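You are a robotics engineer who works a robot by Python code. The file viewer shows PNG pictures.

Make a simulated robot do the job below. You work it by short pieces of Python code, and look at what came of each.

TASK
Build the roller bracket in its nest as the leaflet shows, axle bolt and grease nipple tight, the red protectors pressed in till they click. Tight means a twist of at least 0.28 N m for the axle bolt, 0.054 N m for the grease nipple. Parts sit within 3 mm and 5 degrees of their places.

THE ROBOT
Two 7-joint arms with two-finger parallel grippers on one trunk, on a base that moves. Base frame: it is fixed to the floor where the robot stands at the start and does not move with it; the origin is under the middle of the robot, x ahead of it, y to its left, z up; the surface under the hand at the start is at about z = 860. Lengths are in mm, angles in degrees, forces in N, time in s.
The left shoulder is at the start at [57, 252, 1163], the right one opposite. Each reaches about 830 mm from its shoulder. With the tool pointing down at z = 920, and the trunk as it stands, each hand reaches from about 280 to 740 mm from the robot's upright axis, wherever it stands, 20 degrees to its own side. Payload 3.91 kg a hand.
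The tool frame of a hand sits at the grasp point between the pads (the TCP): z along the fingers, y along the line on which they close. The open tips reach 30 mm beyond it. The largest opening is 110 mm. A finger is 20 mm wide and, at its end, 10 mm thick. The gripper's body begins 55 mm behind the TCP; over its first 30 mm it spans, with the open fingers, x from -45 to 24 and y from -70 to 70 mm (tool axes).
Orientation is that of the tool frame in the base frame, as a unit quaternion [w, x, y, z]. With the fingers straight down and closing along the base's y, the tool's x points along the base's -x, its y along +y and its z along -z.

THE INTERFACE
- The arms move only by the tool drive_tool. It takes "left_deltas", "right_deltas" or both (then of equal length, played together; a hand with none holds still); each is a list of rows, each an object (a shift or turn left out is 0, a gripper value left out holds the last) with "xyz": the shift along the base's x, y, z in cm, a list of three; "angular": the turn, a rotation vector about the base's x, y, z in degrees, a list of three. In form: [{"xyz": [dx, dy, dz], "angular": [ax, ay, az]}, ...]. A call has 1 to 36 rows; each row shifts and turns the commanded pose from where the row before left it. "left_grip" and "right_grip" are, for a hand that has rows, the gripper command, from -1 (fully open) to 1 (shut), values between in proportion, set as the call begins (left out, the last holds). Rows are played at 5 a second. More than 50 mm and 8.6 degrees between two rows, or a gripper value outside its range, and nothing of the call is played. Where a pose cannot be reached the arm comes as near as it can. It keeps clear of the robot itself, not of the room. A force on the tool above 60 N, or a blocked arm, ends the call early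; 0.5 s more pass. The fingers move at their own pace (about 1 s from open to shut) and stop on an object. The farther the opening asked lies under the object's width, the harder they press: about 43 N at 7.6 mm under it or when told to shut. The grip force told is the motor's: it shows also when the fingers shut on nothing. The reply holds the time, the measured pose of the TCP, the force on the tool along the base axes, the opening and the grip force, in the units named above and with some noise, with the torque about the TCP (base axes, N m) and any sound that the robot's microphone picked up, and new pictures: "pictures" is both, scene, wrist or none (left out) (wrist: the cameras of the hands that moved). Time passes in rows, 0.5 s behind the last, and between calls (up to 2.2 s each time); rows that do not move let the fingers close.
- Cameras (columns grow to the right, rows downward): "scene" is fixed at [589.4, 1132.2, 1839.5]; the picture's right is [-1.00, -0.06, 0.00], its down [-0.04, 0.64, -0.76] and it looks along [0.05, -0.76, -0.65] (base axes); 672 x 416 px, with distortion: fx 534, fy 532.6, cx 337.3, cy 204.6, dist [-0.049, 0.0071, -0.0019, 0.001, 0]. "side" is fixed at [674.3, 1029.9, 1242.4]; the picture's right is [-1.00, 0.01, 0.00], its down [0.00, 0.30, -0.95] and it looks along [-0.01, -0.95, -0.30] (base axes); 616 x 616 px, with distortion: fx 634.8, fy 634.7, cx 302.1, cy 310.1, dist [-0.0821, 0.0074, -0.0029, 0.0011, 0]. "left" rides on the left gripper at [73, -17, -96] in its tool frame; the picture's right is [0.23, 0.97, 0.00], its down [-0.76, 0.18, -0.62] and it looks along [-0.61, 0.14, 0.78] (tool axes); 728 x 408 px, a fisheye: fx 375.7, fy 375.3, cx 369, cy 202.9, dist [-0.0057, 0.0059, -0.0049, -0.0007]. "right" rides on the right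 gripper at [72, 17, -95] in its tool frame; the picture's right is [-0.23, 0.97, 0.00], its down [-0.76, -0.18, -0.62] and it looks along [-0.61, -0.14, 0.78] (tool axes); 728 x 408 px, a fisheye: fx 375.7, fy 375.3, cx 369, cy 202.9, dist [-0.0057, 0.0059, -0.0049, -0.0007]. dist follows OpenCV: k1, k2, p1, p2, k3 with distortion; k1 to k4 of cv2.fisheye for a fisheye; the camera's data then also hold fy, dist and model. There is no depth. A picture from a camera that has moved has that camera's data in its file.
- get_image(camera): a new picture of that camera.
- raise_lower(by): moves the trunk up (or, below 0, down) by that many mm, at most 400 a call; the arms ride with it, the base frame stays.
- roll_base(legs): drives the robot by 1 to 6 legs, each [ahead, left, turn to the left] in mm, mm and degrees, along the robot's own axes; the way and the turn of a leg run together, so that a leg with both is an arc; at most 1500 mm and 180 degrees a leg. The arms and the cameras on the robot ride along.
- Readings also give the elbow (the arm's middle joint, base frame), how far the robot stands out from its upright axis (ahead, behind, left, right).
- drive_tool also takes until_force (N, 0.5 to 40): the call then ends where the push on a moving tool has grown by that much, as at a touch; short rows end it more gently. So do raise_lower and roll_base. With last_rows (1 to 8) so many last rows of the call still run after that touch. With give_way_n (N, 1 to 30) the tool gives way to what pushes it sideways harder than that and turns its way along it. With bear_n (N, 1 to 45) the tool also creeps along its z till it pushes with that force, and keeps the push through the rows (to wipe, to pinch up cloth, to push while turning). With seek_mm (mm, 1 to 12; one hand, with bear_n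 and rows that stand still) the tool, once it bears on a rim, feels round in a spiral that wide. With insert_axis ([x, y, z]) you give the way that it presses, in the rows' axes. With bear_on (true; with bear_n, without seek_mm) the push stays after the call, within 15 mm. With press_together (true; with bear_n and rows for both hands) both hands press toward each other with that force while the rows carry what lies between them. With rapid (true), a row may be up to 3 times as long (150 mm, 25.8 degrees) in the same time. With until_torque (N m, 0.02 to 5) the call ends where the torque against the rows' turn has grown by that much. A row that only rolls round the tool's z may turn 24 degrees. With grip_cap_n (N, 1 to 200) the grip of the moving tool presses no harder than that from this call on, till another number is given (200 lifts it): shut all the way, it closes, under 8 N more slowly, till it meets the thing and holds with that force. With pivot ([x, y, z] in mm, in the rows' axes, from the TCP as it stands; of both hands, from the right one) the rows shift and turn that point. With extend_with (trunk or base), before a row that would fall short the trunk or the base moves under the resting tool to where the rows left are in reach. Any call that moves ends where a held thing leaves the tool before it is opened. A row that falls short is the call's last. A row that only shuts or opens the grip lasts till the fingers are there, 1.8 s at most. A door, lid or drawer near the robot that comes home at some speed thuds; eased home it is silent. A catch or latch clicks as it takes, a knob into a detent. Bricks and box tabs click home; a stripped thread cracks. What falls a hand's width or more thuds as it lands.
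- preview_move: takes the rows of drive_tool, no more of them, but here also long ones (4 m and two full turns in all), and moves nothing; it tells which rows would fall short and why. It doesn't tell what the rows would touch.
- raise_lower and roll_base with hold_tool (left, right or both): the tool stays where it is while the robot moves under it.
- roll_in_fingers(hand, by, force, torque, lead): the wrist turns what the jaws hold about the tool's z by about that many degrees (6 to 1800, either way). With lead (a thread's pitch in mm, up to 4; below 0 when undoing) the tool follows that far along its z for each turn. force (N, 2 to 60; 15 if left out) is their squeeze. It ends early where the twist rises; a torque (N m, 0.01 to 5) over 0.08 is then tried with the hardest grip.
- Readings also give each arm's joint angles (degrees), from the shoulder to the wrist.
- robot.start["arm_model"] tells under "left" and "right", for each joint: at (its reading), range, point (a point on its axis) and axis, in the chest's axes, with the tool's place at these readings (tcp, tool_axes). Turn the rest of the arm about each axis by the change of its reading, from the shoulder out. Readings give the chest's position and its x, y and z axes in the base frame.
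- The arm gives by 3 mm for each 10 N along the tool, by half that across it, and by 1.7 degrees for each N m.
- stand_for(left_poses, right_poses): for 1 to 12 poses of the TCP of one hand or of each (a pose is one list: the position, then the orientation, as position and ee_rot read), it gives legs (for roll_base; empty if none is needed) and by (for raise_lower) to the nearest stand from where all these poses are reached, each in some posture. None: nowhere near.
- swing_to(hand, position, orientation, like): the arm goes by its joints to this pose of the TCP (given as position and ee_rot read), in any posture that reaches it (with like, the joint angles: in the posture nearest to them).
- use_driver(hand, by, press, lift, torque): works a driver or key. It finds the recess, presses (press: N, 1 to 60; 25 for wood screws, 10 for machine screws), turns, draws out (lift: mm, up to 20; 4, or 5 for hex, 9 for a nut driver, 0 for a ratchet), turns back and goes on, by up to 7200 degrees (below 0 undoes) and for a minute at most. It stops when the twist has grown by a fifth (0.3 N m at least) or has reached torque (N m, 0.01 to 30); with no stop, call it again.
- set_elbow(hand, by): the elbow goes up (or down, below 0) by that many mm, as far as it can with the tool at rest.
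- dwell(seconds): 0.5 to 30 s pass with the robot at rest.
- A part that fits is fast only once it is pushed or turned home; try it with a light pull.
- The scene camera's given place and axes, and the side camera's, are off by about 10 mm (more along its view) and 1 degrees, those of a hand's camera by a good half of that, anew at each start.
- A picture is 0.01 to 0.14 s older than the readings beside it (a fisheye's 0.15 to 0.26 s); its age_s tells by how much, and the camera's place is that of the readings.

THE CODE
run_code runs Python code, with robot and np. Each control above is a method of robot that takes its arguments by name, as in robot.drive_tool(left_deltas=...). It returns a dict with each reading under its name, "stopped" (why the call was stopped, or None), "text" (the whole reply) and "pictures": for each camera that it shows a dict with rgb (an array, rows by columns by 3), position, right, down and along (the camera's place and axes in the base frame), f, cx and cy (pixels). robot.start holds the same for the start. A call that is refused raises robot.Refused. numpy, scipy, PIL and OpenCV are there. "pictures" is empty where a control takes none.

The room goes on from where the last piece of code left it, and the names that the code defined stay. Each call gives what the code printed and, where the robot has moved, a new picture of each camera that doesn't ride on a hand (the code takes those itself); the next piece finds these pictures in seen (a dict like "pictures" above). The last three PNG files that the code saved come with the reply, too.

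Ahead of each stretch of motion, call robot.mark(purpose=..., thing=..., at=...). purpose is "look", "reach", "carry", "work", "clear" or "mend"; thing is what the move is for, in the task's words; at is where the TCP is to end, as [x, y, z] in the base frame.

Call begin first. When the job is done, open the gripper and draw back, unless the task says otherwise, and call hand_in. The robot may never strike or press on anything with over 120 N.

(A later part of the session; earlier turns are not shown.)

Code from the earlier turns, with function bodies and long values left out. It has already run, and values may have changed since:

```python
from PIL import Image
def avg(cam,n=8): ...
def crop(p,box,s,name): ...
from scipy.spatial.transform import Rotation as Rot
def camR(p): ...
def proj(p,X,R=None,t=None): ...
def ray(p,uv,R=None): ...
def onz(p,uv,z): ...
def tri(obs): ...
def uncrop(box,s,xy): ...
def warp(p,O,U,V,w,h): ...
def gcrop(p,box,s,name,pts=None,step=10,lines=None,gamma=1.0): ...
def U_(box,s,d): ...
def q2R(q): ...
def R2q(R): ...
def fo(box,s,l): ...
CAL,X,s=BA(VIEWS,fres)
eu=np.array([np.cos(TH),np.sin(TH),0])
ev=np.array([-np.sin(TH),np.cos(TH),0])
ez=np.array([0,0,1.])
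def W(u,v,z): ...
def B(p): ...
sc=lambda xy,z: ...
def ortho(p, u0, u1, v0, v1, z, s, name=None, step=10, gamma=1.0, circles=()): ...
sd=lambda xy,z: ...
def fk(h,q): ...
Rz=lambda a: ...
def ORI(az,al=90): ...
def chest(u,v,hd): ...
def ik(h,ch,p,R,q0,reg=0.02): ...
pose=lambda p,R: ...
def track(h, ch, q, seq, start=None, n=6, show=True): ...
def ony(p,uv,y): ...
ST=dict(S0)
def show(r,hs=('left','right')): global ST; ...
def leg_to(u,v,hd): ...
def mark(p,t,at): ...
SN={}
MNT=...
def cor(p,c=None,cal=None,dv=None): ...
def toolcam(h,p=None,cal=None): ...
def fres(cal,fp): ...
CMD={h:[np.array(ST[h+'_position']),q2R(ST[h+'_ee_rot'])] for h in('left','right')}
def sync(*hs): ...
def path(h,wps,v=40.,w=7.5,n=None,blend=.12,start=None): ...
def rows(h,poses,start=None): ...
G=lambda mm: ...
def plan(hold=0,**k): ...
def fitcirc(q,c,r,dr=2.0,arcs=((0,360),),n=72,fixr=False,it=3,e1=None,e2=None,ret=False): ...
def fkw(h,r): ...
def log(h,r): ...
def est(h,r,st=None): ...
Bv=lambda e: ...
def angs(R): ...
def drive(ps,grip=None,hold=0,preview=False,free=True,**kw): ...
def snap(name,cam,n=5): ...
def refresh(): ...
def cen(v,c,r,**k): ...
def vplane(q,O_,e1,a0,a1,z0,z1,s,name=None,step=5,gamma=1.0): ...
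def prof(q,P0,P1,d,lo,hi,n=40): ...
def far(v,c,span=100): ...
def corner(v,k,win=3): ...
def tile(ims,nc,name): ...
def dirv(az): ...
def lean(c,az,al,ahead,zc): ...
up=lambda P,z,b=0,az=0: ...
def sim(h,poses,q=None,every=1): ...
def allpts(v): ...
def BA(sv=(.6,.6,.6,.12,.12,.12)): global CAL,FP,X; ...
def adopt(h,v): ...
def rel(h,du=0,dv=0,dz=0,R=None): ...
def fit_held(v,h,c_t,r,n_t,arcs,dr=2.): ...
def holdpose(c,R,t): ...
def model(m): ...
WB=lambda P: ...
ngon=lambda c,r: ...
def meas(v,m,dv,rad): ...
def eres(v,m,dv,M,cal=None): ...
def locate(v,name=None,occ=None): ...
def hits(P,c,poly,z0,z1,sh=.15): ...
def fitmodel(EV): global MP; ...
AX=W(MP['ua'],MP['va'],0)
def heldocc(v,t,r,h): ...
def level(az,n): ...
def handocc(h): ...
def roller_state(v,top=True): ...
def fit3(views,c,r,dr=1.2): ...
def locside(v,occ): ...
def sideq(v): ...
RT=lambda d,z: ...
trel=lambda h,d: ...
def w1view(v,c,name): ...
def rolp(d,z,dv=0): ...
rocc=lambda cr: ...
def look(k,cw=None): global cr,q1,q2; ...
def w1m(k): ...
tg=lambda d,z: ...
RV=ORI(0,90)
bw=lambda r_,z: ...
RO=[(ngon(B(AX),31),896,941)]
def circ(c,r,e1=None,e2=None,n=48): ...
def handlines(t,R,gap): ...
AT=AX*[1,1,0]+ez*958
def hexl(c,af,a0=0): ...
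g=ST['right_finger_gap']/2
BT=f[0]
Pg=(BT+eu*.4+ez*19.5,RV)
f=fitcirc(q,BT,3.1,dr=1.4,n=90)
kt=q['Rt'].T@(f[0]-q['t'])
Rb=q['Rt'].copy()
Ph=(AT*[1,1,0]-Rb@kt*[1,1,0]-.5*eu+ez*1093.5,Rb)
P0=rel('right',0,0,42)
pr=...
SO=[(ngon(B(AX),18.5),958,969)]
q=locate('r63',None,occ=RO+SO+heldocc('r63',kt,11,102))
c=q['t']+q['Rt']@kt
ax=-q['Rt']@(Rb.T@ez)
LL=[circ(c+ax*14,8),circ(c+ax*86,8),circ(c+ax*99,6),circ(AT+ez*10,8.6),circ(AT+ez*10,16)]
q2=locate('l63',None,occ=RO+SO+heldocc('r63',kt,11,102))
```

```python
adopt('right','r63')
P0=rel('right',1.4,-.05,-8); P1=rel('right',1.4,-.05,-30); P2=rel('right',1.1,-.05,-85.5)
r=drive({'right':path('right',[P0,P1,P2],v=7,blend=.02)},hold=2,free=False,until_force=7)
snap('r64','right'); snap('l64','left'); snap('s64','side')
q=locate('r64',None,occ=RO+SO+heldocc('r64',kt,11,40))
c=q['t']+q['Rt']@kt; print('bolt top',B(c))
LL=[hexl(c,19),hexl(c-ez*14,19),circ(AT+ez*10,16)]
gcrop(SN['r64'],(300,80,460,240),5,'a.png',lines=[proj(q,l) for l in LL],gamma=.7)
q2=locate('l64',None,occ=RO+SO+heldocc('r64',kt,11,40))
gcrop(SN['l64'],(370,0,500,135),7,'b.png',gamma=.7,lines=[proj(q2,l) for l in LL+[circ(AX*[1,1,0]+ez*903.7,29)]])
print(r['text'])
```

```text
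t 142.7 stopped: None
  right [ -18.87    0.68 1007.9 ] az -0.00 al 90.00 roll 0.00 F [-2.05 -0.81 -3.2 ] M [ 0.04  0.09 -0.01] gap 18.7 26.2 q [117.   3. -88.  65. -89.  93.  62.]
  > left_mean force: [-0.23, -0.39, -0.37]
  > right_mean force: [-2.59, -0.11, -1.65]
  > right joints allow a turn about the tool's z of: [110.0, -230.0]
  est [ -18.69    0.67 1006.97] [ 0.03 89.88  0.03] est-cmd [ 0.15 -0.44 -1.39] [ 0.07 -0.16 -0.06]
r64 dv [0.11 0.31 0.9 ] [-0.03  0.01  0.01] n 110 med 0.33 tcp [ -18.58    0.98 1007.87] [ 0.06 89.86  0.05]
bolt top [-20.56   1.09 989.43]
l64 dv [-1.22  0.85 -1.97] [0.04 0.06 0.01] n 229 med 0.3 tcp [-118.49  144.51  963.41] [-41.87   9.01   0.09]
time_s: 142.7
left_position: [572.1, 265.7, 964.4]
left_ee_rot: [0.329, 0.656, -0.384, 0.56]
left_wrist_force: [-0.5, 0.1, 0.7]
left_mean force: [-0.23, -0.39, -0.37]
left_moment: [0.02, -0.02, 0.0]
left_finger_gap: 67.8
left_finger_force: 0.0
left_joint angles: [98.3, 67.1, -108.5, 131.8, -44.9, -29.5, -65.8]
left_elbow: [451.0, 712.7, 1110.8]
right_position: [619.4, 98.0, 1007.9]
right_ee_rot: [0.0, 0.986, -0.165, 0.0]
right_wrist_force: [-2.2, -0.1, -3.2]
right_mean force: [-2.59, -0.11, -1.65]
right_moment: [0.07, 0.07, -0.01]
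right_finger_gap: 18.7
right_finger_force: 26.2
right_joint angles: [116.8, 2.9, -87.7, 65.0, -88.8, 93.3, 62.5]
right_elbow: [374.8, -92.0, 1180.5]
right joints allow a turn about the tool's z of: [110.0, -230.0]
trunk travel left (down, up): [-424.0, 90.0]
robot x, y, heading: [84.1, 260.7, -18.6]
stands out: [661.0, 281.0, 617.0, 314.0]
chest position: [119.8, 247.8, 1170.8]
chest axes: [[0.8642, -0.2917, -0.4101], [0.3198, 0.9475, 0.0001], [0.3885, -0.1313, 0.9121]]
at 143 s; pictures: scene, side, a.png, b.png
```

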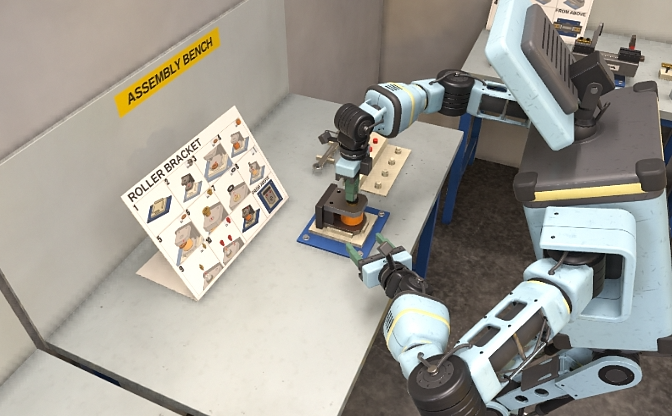

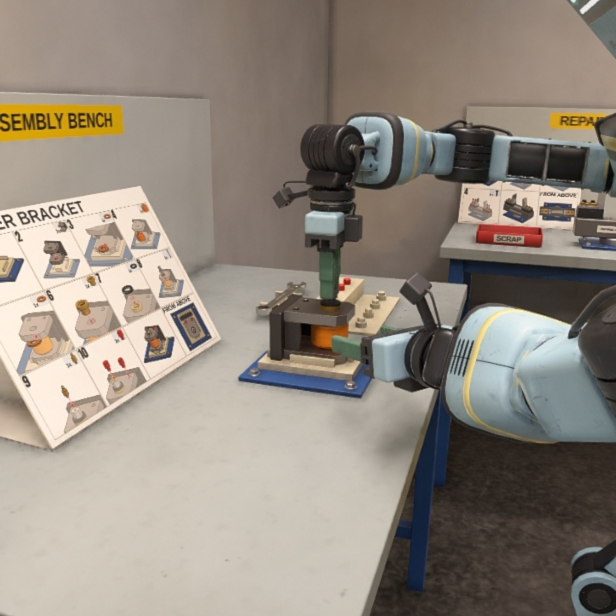

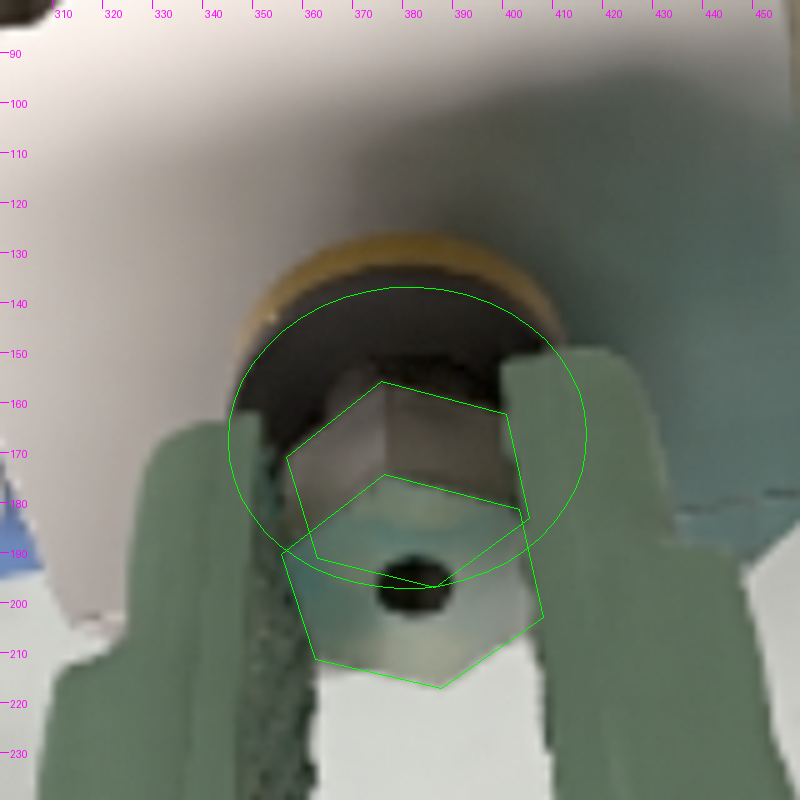

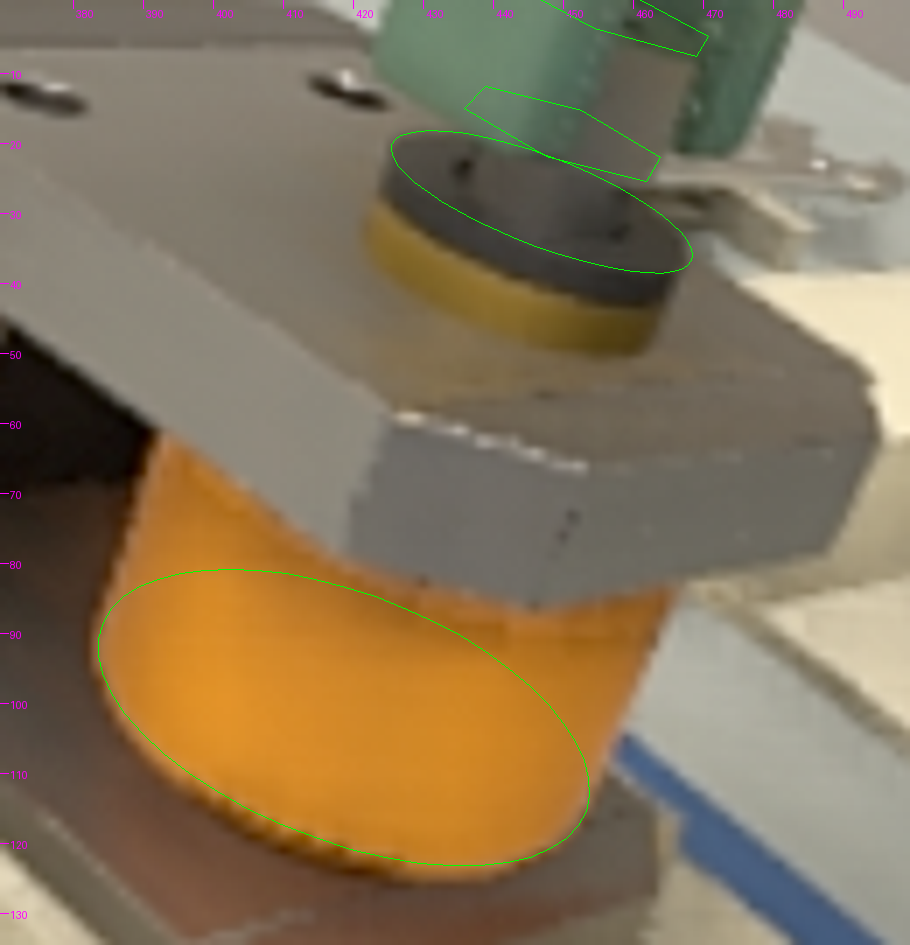

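```python
adopt('right','r64')
r=drive({'right':path('right',[rel('right',-.6,0,-.8),rel('right',-.6,0,-8)],v=1.3,blend=.02)},hold=2,free=False,until_force=5)
print(r['text'])
r=robot.dwell(seconds=.5); show(r,['right']); log('right',r)
snap('r65','right'); snap('l65','left')
q=locate('r65',None,occ=RO+SO+heldocc('r65',kt,11,40))
c=q['t']+q['Rt']@kt; print('bolt top',B(c))
LL=[hexl(c,19),hexl(c-ez*14,19),circ(AT+ez*10,16)]
gcrop(SN['r65'],(300,80,460,240),5,'a.png',lines=[proj(q,l) for l in LL],gamma=.7)
q2=locate('l65',None,occ=RO+SO+heldocc('r65',kt,11,40))
gcrop(SN['l65'],(390,0,500,60),12,'b.png',gamma=.7,lines=[proj(q2,l) for l in LL])
```

```text
t 144.2 stopped: stopped in row 5 (right hand): the force on the tool changed by as much as was asked; the commanded pose now lies on the row's line, as far along as the tool got
  right [ -18.84    0.59 1007.9 ] az -0.00 al 90.00 roll 0.00 F [ 0.03  0.54 -0.3 ] M [-0.01  0.1   0.  ] gap 18.7 25.8 q [117.   3. -88.  65. -89.  93.  63.]
  > right joints allow a turn about the tool's z of: [110.0, -230.0]
  > stopped in row 5 (right hand): the force on the tool changed by as much as was asked; the commanded pose now lies on the row's line, as far along as the tool got
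  est [ -18.89    0.58 1006.89] [ 0.03 89.88  0.03] est-cmd [ 0.3  -0.4   7.03] [ 0.02  0.01 -0.03]
time_s: 144.2
left_position: [572.3, 265.8, 964.1]
left_ee_rot: [0.329, 0.657, -0.385, 0.559]
left_wrist_force: [-0.2, 0.3, -0.3]
left_moment: [0.0, -0.05, 0.0]
left_finger_gap: 67.8
left_finger_force: 0.0
left_joint angles: [98.3, 67.1, -108.6, 131.8, -44.9, -29.5, -65.8]
left_elbow: [451.0, 712.7, 1110.8]
right_position: [619.4, 97.9, 1007.9]
right_ee_rot: [0.0, 0.986, -0.165, 0.0]
right_wrist_force: [0.2, 0.5, -0.3]
right_moment: [0.02, 0.1, 0.0]
right_finger_gap: 18.7
right_finger_force: 25.8
right_joint angles: [116.8, 3.0, -87.7, 65.2, -88.8, 93.3, 62.6]
right_elbow: [376.6, -91.2, 1178.2]
right joints allow a turn about the tool's z of: [110.0, -230.0]
trunk travel left (down, up): [-424.0, 90.0]
robot x, y, heading: [84.1, 260.7, -18.5]
stands out: [661.0, 280.0, 617.0, 314.0]
chest position: [120.1, 247.9, 1170.8]
chest axes: [[0.8641, -0.2916, -0.4103], [0.3198, 0.9475, 0.0], [0.3887, -0.1312, 0.912]]
stopped in row 5 (right hand): the force on the tool changed by as much as was asked; the commanded pose now lies on the row's line, as far along as the tool got
t 144.7 stopped: None
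  right [ -18.84    0.59 1007.9 ] az -0.00 al 90.00 roll 0.00 F [0.49 1.33 0.2 ] M [0.01 0.03 0.01] gap 18.7 26.0 q [117.   3. -88.  65. -89.  93.  63.]
  > left_mean force: [0.45, 0.15, -0.05]
  > right_mean force: [0.11, -0.08, -0.13]
r65 dv [0.26 0.45 0.98] [-0.03  0.01  0.01] n 110 med 0.34 tcp [ -18.6     0.95 1007.9 ] [ 0.06 89.85  0.06]
bolt top [-20.57   1.07 989.46]
l65 dv [-0.99  0.74 -1.1 ] [0.01 0.04 0.01] n 227 med 0.31 tcp [-118.36  144.55  963.47] [-41.87   9.02   0.12]
at 145 s; pictures: scene, side, a.png, b.png
```

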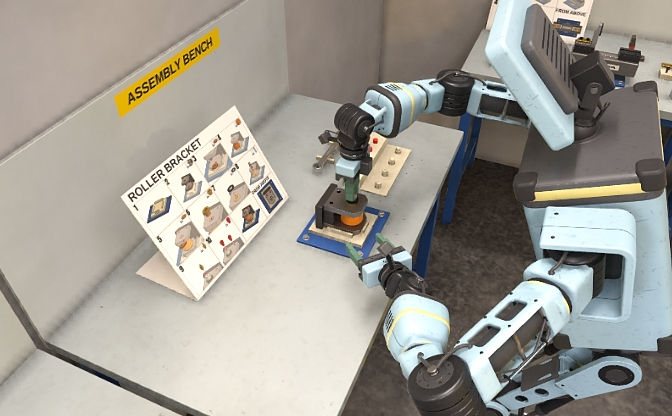

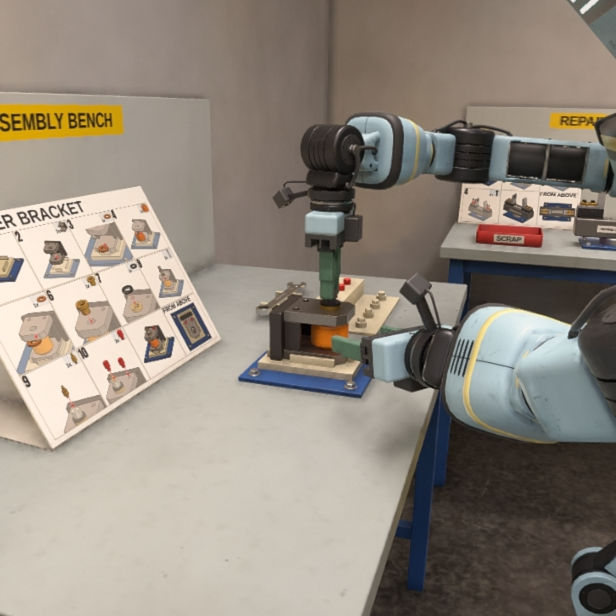

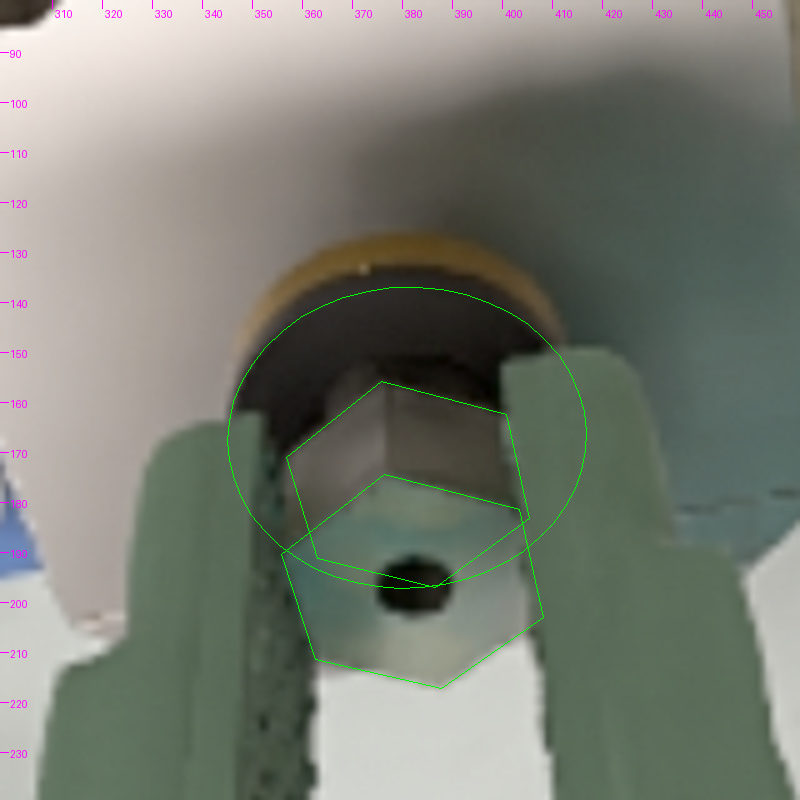

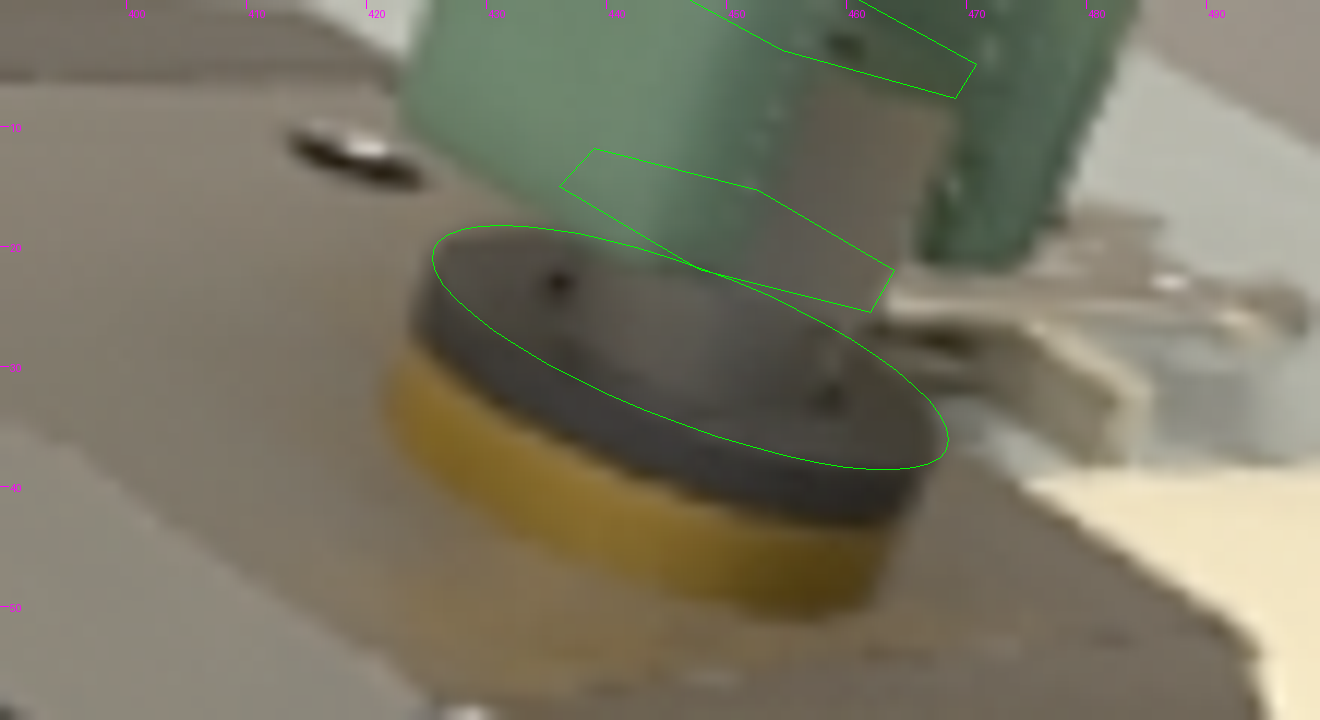

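```python
adopt('right','r65')
def turn(h,deg,dz=0,piv=None,shift=None,step=22.,start=None):
    """roll clockwise (seen from above) by deg about the upright through piv"""
    p0,R0=CMD[h] if start is None else start; piv=p0 if piv is None else piv; shift=np.zeros(3) if shift is None else shift
    n=int(np.ceil(abs(deg)/step+.9)); vel=np.ones(n); vel[[0,-1]]=.55; s=np.cumsum(vel)/vel.sum(); out=[]
    for k in s:
        Q=Rot.from_rotvec(R0[:,2]*np.radians(deg*k)).as_matrix(); out.append((piv+Q@(p0-piv)+(ez*dz+shift)*k,Q@R0))
    return out
piv=CMD['right'][0]+CMD['right'][1]@np.array([-1.6,-.1,0])
mark('work','axle bolt',AT+ez*43)
pr=[rel('right',0,0,-.7)]; pr+=turn('right',100,-.49,piv,start=pr[0])
r=drive({'right':pr},hold=2,free=False,until_torque=.15)
def boltlook(k,zt,a0):
    snap('r%d'%k,'right'); snap('l%d'%k,'left')
    oc=RO+SO+[(ngon(B(AX),13),968,zt+1)]
    q=locate('r%d'%k,None,occ=oc+handocc('left')); c=AX*[1,1,0]+ez*zt
    f=fitcirc(q,c,3.09,dr=1.6,n=90); print('hole',B(f[0]),f[1:],'tool',q['Rt'].T@(f[0]-q['t']))
    LL=[hexl(c,19,a0),hexl(c-ez*14,19,a0),circ(AT+ez*10,16),circ(c,3.1)]
    gcrop(SN['r%d'%k],(300,100,460,240),5,'a.png',lines=[proj(q,l) for l in LL],gamma=.7)
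    q2=locate('l%d'%k,None,occ=oc+handocc('right'))
    gcrop(SN['l%d'%k],(390,0,500,60),12,'b.png',gamma=.7,lines=[proj(q2,l) for l in LL])
    return q,f[0]
q,c=boltlook(66,988.95,-100)
```

```text
t 146.6 stopped: None
  right [ -22.08   -1.37 1005.9 ] az -100.07 al 89.79 roll -0.14 F [ 1.03 -1.44  2.2 ] M [ 0.02  0.1  -0.04] gap 18.7 26.1 q [117.   3. -88.  66. -89.  93. 163.]
  > left_mean force: [0.05, -0.15, 0.16]
  > right_mean force: [-0.14, -1.91, 2.43]
  > right joints allow a turn about the tool's z of: [10.0, -330.0]
  est [ -21.47   -0.52 1006.79] [-100.17   89.92   -0.23] est-cmd [-0.9  -0.01  0.08] [-0.08 -0.04 -0.23]
r66 dv [-0.36 -0.37  0.79] [-0.01 -0.    0.15] n 199 med 0.53 tcp [ -21.83   -0.89 1007.58] [-100.03   89.83   -0.27]
hole [-21.21   1.22 988.95] (np.float64(3.111285734710804), 0.06725206665792971) tool [-2.23 -0.16 18.63]
l66 dv [-0.94  0.78 -1.06] [0.02 0.06 0.01] n 219 med 0.32 tcp [-118.4   144.38  963.62] [-41.87   9.04   0.11]
at 147 s; pictures: scene, side, a.png, b.png
```

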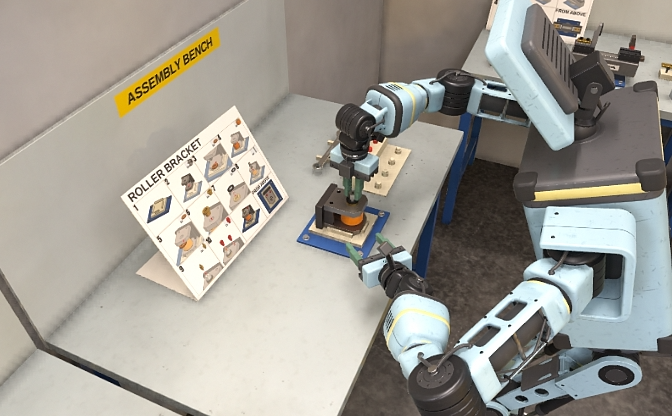

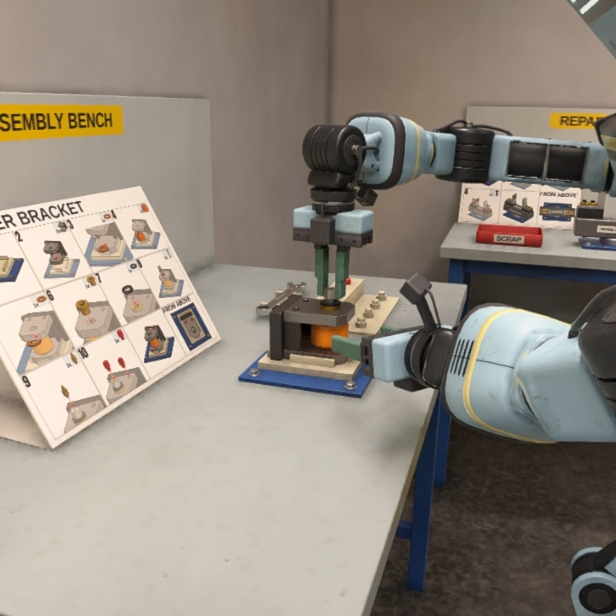

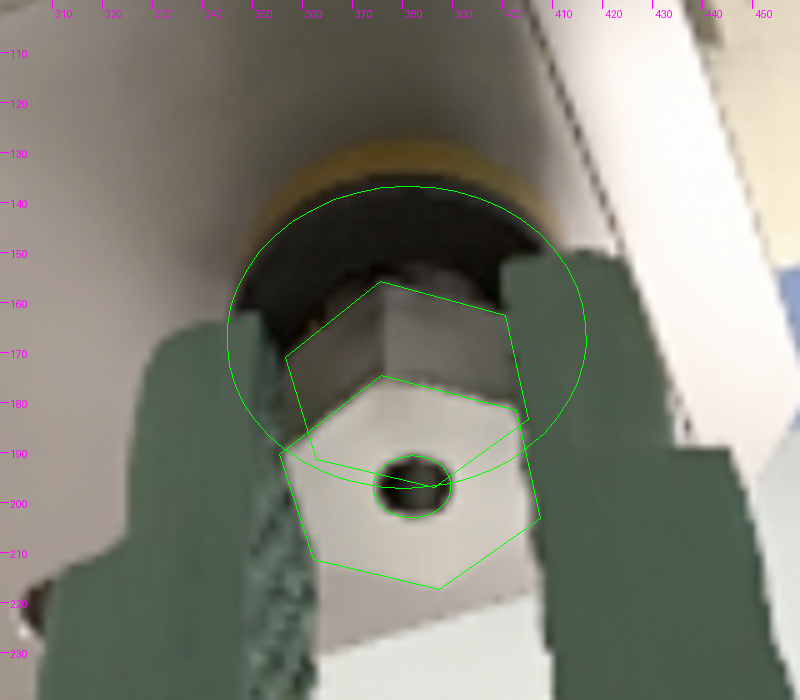

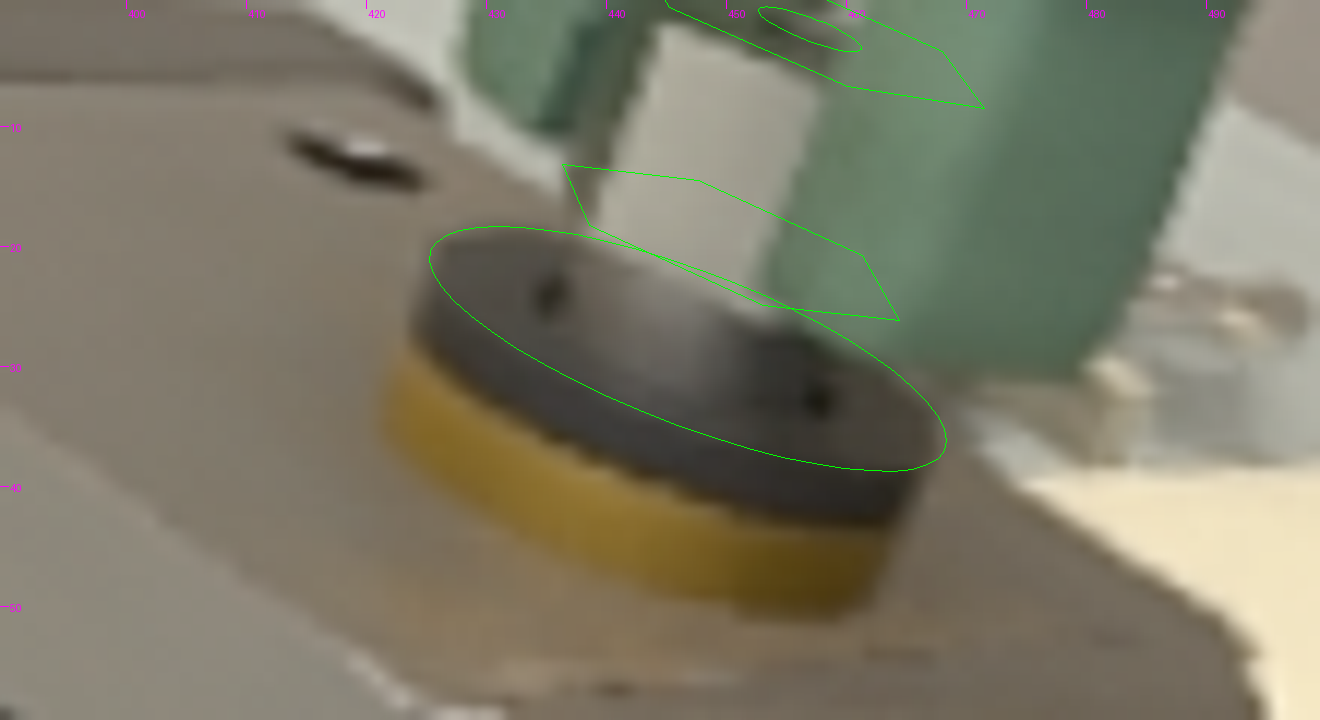

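```python
sh=CMD['right'][1]@np.array([-1.6,-.13,0])+np.array([0,-.25,0])
pb=[tuple(CMD['right'])]*2+turn('right',-300,1.3,None,sh,step=23.5)
drive({'right':pb},preview=True)
r=drive({'right':pb},grip={'right':28},free=False)
pf=[tuple(CMD['right'])]*3+turn('right',300,-300/360*1.75-.2,step=23.5)
r=drive({'right':pf},grip={'right':0},grip_cap_n=14,hold=2,free=False,until_torque=.15)
q,c=boltlook(67,987.55,-100)
```

```text
16 rows: every row is in reach
t 151.3 stopped: None
  right [ -21.1     1.93 1006.7 ] az -159.62 al 90.23 roll 0.11 F [ 1.14 -0.24 -1.3 ] M [-0.01  0.03  0.01] gap 27.7 0.0 q [ 116.    3.  -86.   66.  -90.   94. -137.]
  > right joints allow a turn about the tool's z of: [310.0, -30.0]
  est [ -20.75    1.57 1006.86] [-159.52   90.23    0.13] est-cmd [-0.67  0.76 -1.14] [ 0.24 -0.11  0.42]
t 156.1 stopped: None
  right [ -21.67    2.05 1006.4 ] az -99.98 al 90.00 roll 0.00 F [-0.54  0.03  0.1 ] M [-0.    0.04 -0.04] gap 18.7 12.0 q [116.   3. -87.  66. -89.  94. 163.]
  > left_mean force: [0.24, 0.16, 0.02]
  > right_mean force: [-0.45, -0.36, -0.27]
  > right joints allow a turn about the tool's z of: [10.0, -330.0]
  est [ -21.53    2.19 1005.42] [-100.07   89.93   -0.01] est-cmd [-1.45  1.38 -0.93] [ 0.04  0.15 -0.13]
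r67 dv [ 0.16 -0.68  0.76] [ 0.02 -0.    0.12] n 179 med 0.44 tcp [ -21.37    1.51 1006.17] [-99.92  89.92  -0.04]
hole [-21.26   1.13 987.55] (np.float64(3.1011798013473406), 0.06636200193093456) tool [ 0.33 -0.16 18.62]
l67 dv [-1.02  0.12 -1.58] [ 0.03  0.08 -0.  ] n 213 med 0.33 tcp [-118.43  144.88  963.73] [-41.88   9.     0.04]
at 156 s; pictures: scene, side, a.png, b.png
```

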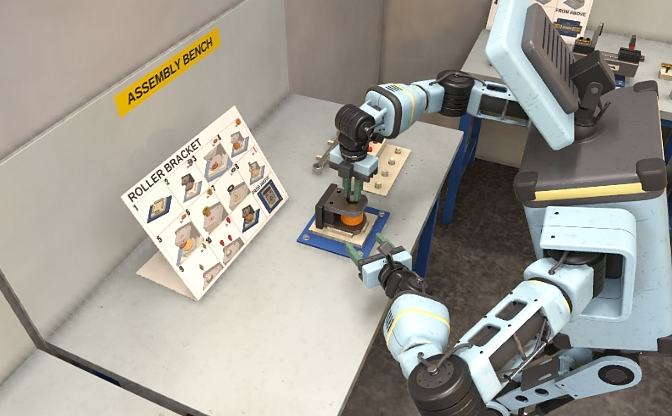

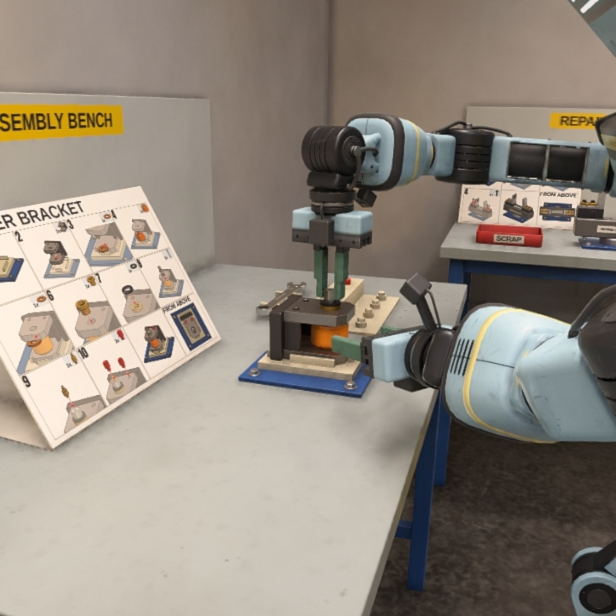

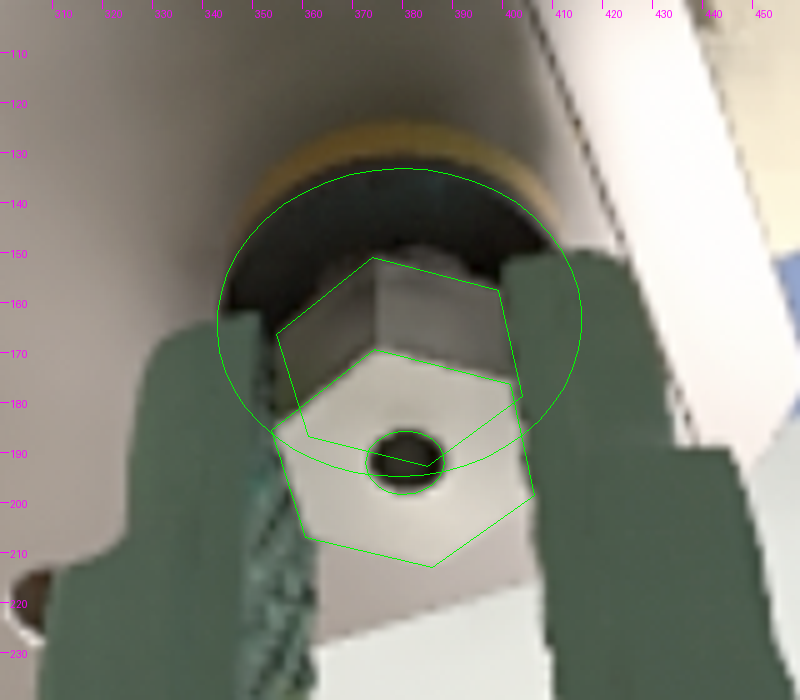

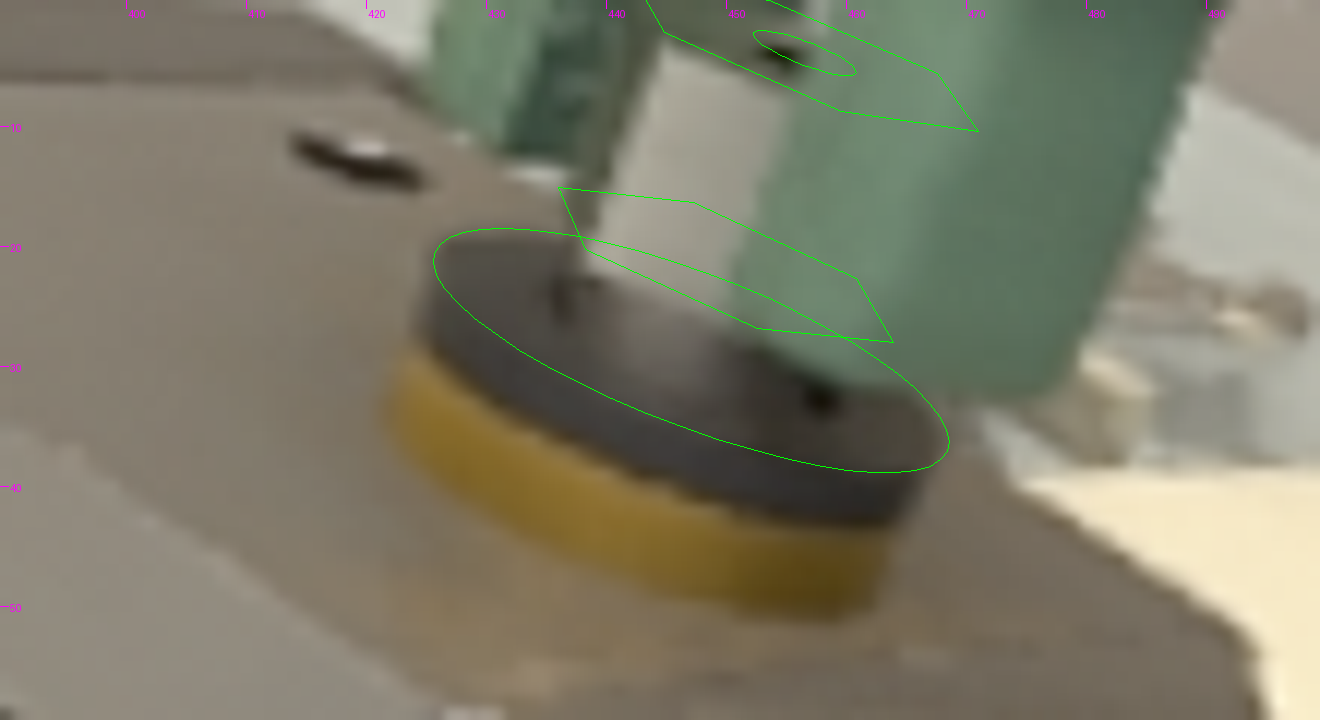

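```python
def stroke(deg,pitch,gap,cap,rise=0,shift=None,tq=.15,back=None,wait=3):
    pb=[tuple(CMD['right'])]*2+turn('right',-(back or deg),rise,None,shift,step=23.5)
    r=drive({'right':pb},grip={'right':gap},free=False)
    if r['stopped']: return r
    pf=[tuple(CMD['right'])]*wait+turn('right',deg,-deg/360*pitch,step=23.5)
    return drive({'right':pf},grip={'right':0},grip_cap_n=cap,free=False,until_torque=tq)
for i in range(3):
    r=stroke(300,1.75,28,14,rise=.9 if i==0 else 0,shift=-.4*ev+.2*eu if i==0 else None)
    if r['stopped'] or abs(r['right_wrist_force'][2])>6: break
q,c=boltlook(68,987.55-1.458*(i+1),-100)
```

```text
t 159.9 stopped: None
  right [ -20.63    2.72 1006.7 ] az -159.85 al 90.12 roll 0.11 F [-0.07  0.19 -0.3 ] M [0.05 0.02 0.04] gap 27.9 0.0 q [ 116.    3.  -86.   66.  -90.   94. -137.]
  > right joints allow a turn about the tool's z of: [310.0, -30.0]
  est [ -21.33    2.76 1006.78] [-159.92   90.04    0.11] est-cmd [-1.44  2.35 -0.47] [0.21 0.09 0.02]
t 164.4 stopped: None
  right [ -20.      2.41 1005.5 ] az -99.66 al 90.00 roll 0.00 F [-0.69  2.3   0.5 ] M [0.   0.02 0.02] gap 18.8 13.2 q [117.   3. -88.  66. -89.  93. 163.]
  > right joints allow a turn about the tool's z of: [10.0, -330.0]
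  est [ -21.21    0.97 1004.51] [-99.65  89.93   0.  ] est-cmd [-1.33  0.56 -1.28] [0.04 0.16 0.29]
t 168.2 stopped: None
  right [ -21.57    1.13 1005.7 ] az -159.62 al 90.23 roll -0.00 F [-0.76 -0.26  0.7 ] M [-0.02  0.02  0.02] gap 27.6 0.1 q [ 116.    3.  -86.   66.  -90.   94. -137.]
  > right joints allow a turn about the tool's z of: [310.0, -30.0]
  est [ -21.39    0.77 1003.59] [-159.62   90.25    0.05] est-cmd [-1.51  0.36 -2.2 ] [ 0.16 -0.13  0.32]
t 172.9 stopped: None
  right [ -20.69    1.96 1003.3 ] az -100.17 al 90.00 roll 0.00 F [-3.24 -1.96  0.8 ] M [ 0.   -0.01  0.04] gap 18.9 12.7 q [116.   3. -87.  66. -90.  94. 163.]
  > right joints allow a turn about the tool's z of: [10.0, -330.0]
  est [ -20.68    0.82 1003.05] [-100.28   90.04    0.05] est-cmd [-0.79  0.41 -1.28] [ 0.16  0.15 -0.34]
t 176.7 stopped: None
  right [ -20.4     1.43 1004.2 ] az -159.85 al 90.23 roll -0.12 F [0.19 0.07 0.2 ] M [ 0.02 -0.02  0.  ] gap 27.8 0.0 q [ 116.    3.  -86.   66.  -90.   94. -137.]
  > right joints allow a turn about the tool's z of: [310.0, -30.0]
  est [ -20.12    2.23 1004.44] [-159.83   90.23    0.01] est-cmd [-0.24  1.82  0.1 ] [ 0.11 -0.11  0.11]
t 181.4 stopped: None
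  right [ -21.26    1.77 1000.9 ] az -100.07 al 89.94 roll -0.10 F [-0.35  0.09  0.  ] M [ 0.01 -0.03  0.04] gap 18.8 12.5 q [116.   3. -87.  66. -90.  94. 163.]
  > right joints allow a turn about the tool's z of: [10.0, -330.0]
  est [ -23.21    1.97 1002.  ] [-100.01   90.01   -0.18] est-cmd [-3.33  1.56 -0.87] [ 0.02 -0.04 -0.07]
r68 dv [ 1.74 -0.66  1.14] [ 0.04 -0.01  0.05] n 180 med 0.3 tcp [ -21.47    1.32 1003.14] [-99.96  90.01  -0.17]
hole [-21.36   0.79 983.18] (np.float64(3.037945741331599), 0.07012812413276559) tool [ 0.5  -0.13 19.96]
l68 dv [ 0.06  0.43 -1.  ] [0.02 0.05 0.03] n 216 med 0.32 tcp [-118.74  144.63  963.68] [-41.83   9.01   0.07]
at 181 s; pictures: scene, side, a.png, b.png
```

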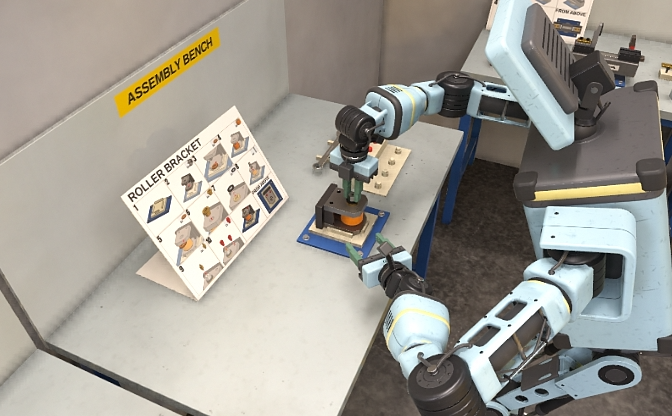

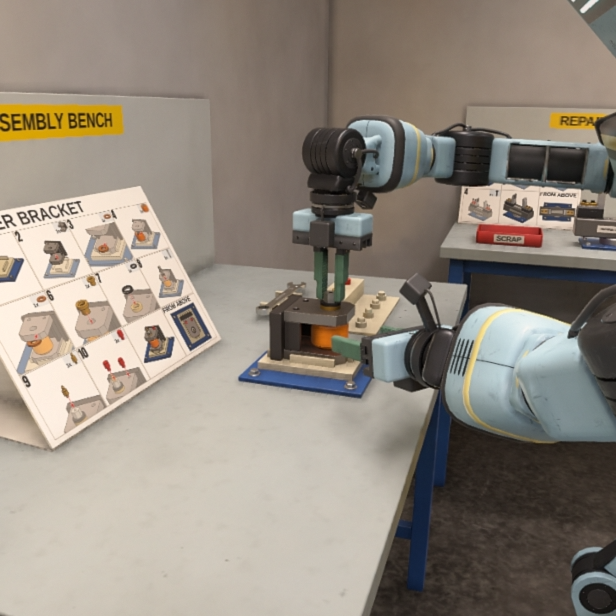

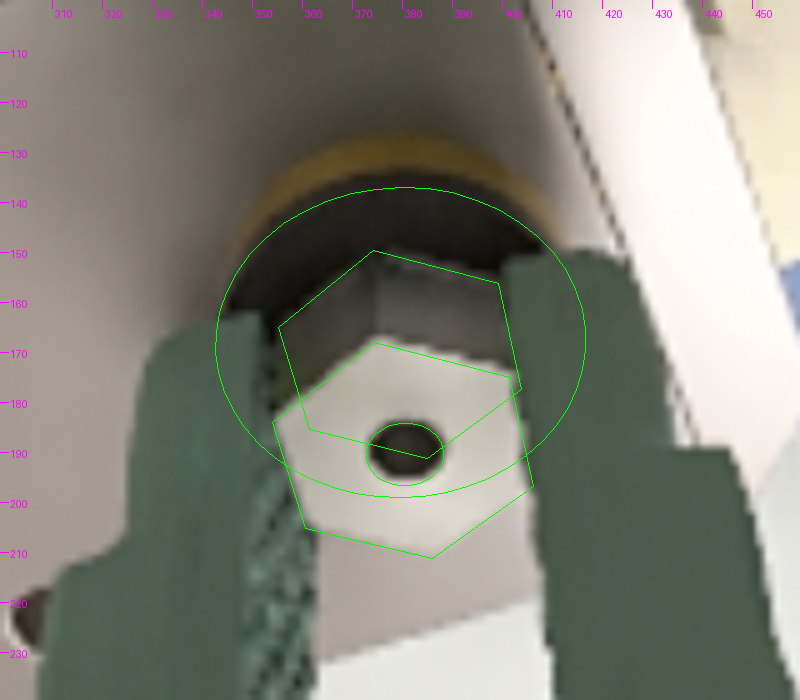

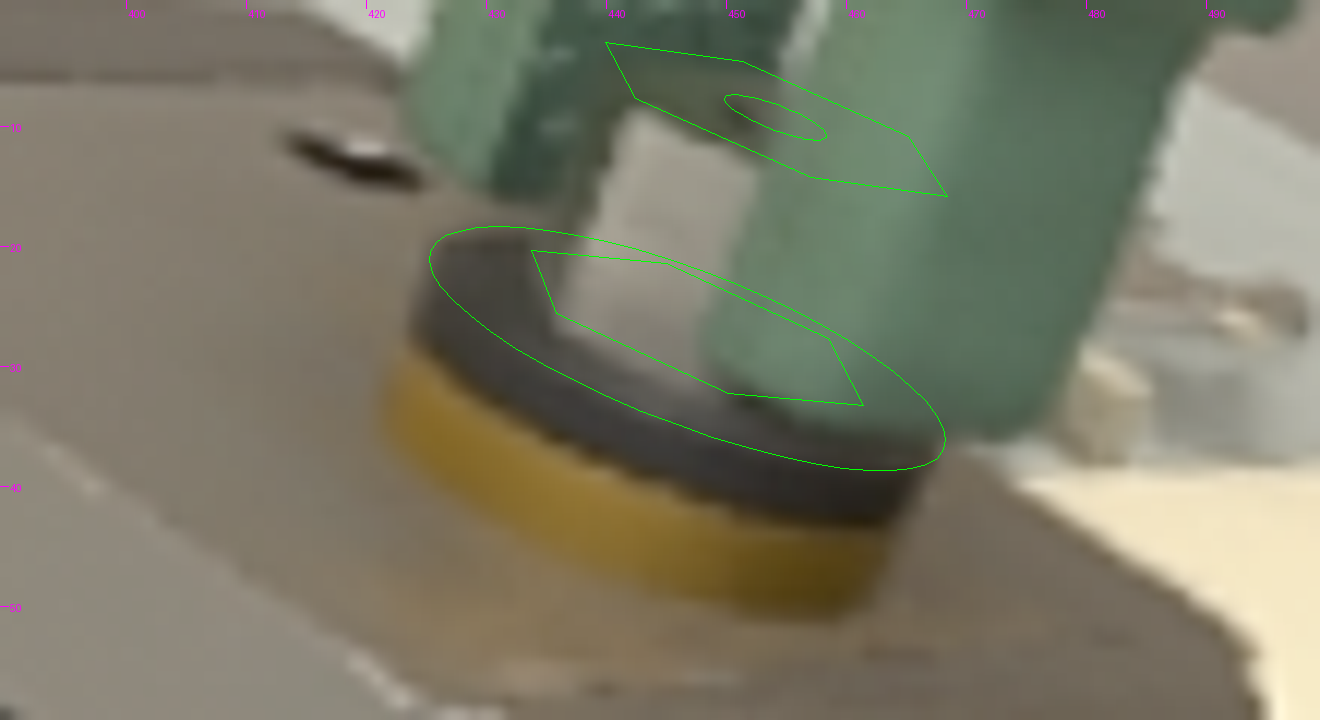

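```python
pb=[tuple(CMD['right'])]*2+turn('right',-300,-.4,step=23.5)
r=drive({'right':pb},grip={'right':28},free=False)
C0=[CMD['right'][0].copy(),CMD['right'][1].copy()]
pf=[tuple(CMD['right'])]*3+turn('right',300,-300/360*1.75,step=10.5)
r=drive({'right':pf},grip={'right':0},grip_cap_n=14,free=False,until_torque=.11)
print(r['text'])
```

```text
t 185.3 stopped: None
  right [ -21.54    1.99 1000.6 ] az -159.62 al 90.00 roll 0.00 F [ 0.13 -0.06 -0.5 ] M [-0.01 -0.01  0.02] gap 28.1 0.0 q [ 115.    3.  -86.   66.  -90.   94. -137.]
  > right joints allow a turn about the tool's z of: [310.0, -30.0]
  est [ -23.04    2.12 1002.17] [-159.64   90.05   -0.09] est-cmd [-3.16  1.71 -0.3 ] [0.01 0.07 0.3 ]
t 190.2 stopped: stopped in row 19 (right hand): the torque grew by the amount asked; the commanded pose is now the measured one
  right [ -21.45    1.7  1001.6 ] az 62.18 al 90.00 roll 0.00 F [-0.36  0.72 -0.2 ] M [-0.    0.01 -0.06] gap 18.9 12.3 q [116.   3. -87.  66. -90.  93.   1.]
  > right joints allow a turn about the tool's z of: [170.0, -170.0]
  > stopped in row 19 (right hand): the torque grew by the amount asked; the commanded pose is now the measured one
  est [ -22.7     1.32 1001.78] [62.2 89.9 -0. ] est-cmd [-2.82  0.91  0.76] [ -0.24   0.05 162.14]
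time_s: 190.2
left_position: [572.3, 265.7, 964.1]
left_ee_rot: [0.33, 0.656, -0.385, 0.559]
left_wrist_force: [0.4, 0.1, -0.3]
left_moment: [-0.01, 0.02, 0.01]
left_finger_gap: 67.8
left_finger_force: 0.0
left_joint angles: [98.1, 67.0, -108.5, 131.6, -45.1, -29.5, -65.7]
left_elbow: [451.5, 715.0, 1109.3]
right_position: [617.3, 99.8, 1001.6]
right_ee_rot: [0.0, 0.93, 0.368, 0.0]
right_wrist_force: [-0.1, 0.8, -0.2]
right_moment: [0.0, 0.01, -0.06]
right_finger_gap: 18.9
right_finger_force: 12.3
right_joint angles: [115.9, 3.2, -87.4, 65.8, -89.5, 93.1, 0.8]
right_elbow: [378.6, -96.0, 1174.9]
right joints allow a turn about the tool's z of: [170.0, -170.0]
trunk travel left (down, up): [-424.0, 90.0]
robot x, y, heading: [84.1, 260.7, -18.6]
stands out: [633.0, 280.0, 617.0, 314.0]
chest position: [117.9, 248.9, 1171.3]
chest axes: [[0.8646, -0.2918, -0.409], [0.3198, 0.9475, 0.0], [0.3875, -0.1308, 0.9125]]
stopped in row 19 (right hand): the torque grew by the amount asked; the commanded pose is now the measured one
at 190 s; pictures: scene, side
```

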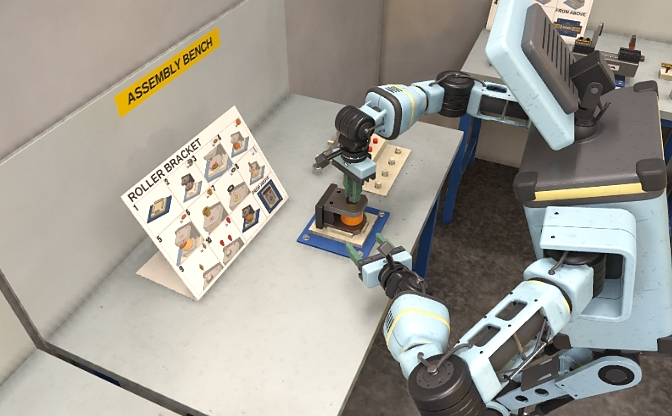

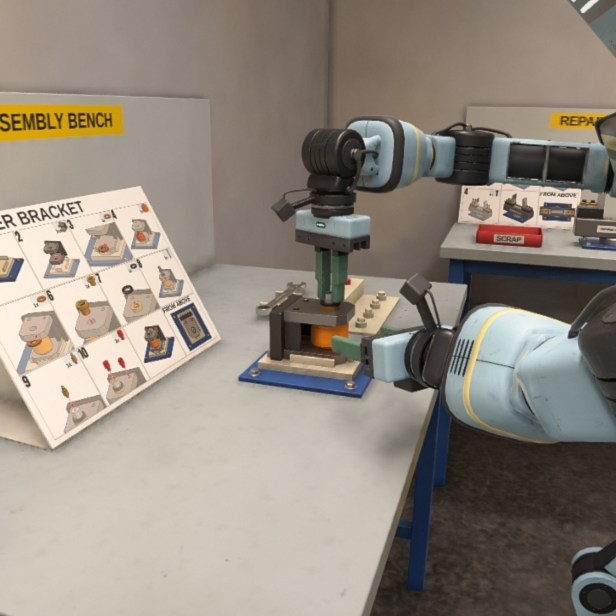

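```python
pf=[tuple(CMD['right'])]*2+turn('right',5,0,step=1.3)
r=drive({'right':pf},grip={'right':0},grip_cap_n=200,hold=1,free=False,until_torque=.42)
q,c=boltlook(69,982,angs(CMD['right'][1])[0])
p=robot.get_image(camera='right'); print([k for k in p.keys()][:40])
```

```text
t 192.7 stopped: None
  right [ -21.51    1.57 1001.6 ] az 57.54 al 90.00 roll 0.00 F [ 1.3 -0.4  0.4] M [0.1  0.1  0.23] gap 18.5 38.6 q [116.   3. -87.  66. -90.  93.   5.]
  > right joints allow a turn about the tool's z of: [160.0, -170.0]
  est [ -22.86    1.35 1000.93] [57.6  89.95 -0.09] est-cmd [-0.16  0.03 -0.85] [0.03 0.09 0.4 ]
r69 dv [ 1.97 -0.06  0.56] [-0.06  0.05  0.08] n 156 med 0.35 tcp [ -20.88    1.29 1001.49] [57.67 90.01 -0.05]
hole [-21.05   1.43 982.  ] (np.float64(3.0589131145548394), 0.06848912196518175) tool [ 0.04 -0.2  19.49]
l69 dv [ 0.15  0.41 -1.14] [0.01 0.04 0.03] n 226 med 0.36 tcp [-118.66  144.65  963.52] [-41.83   9.     0.07]
['stopped', 'text', 'taken', 'pictures']
at 193 s; pictures: scene, side, a.png, b.png
```

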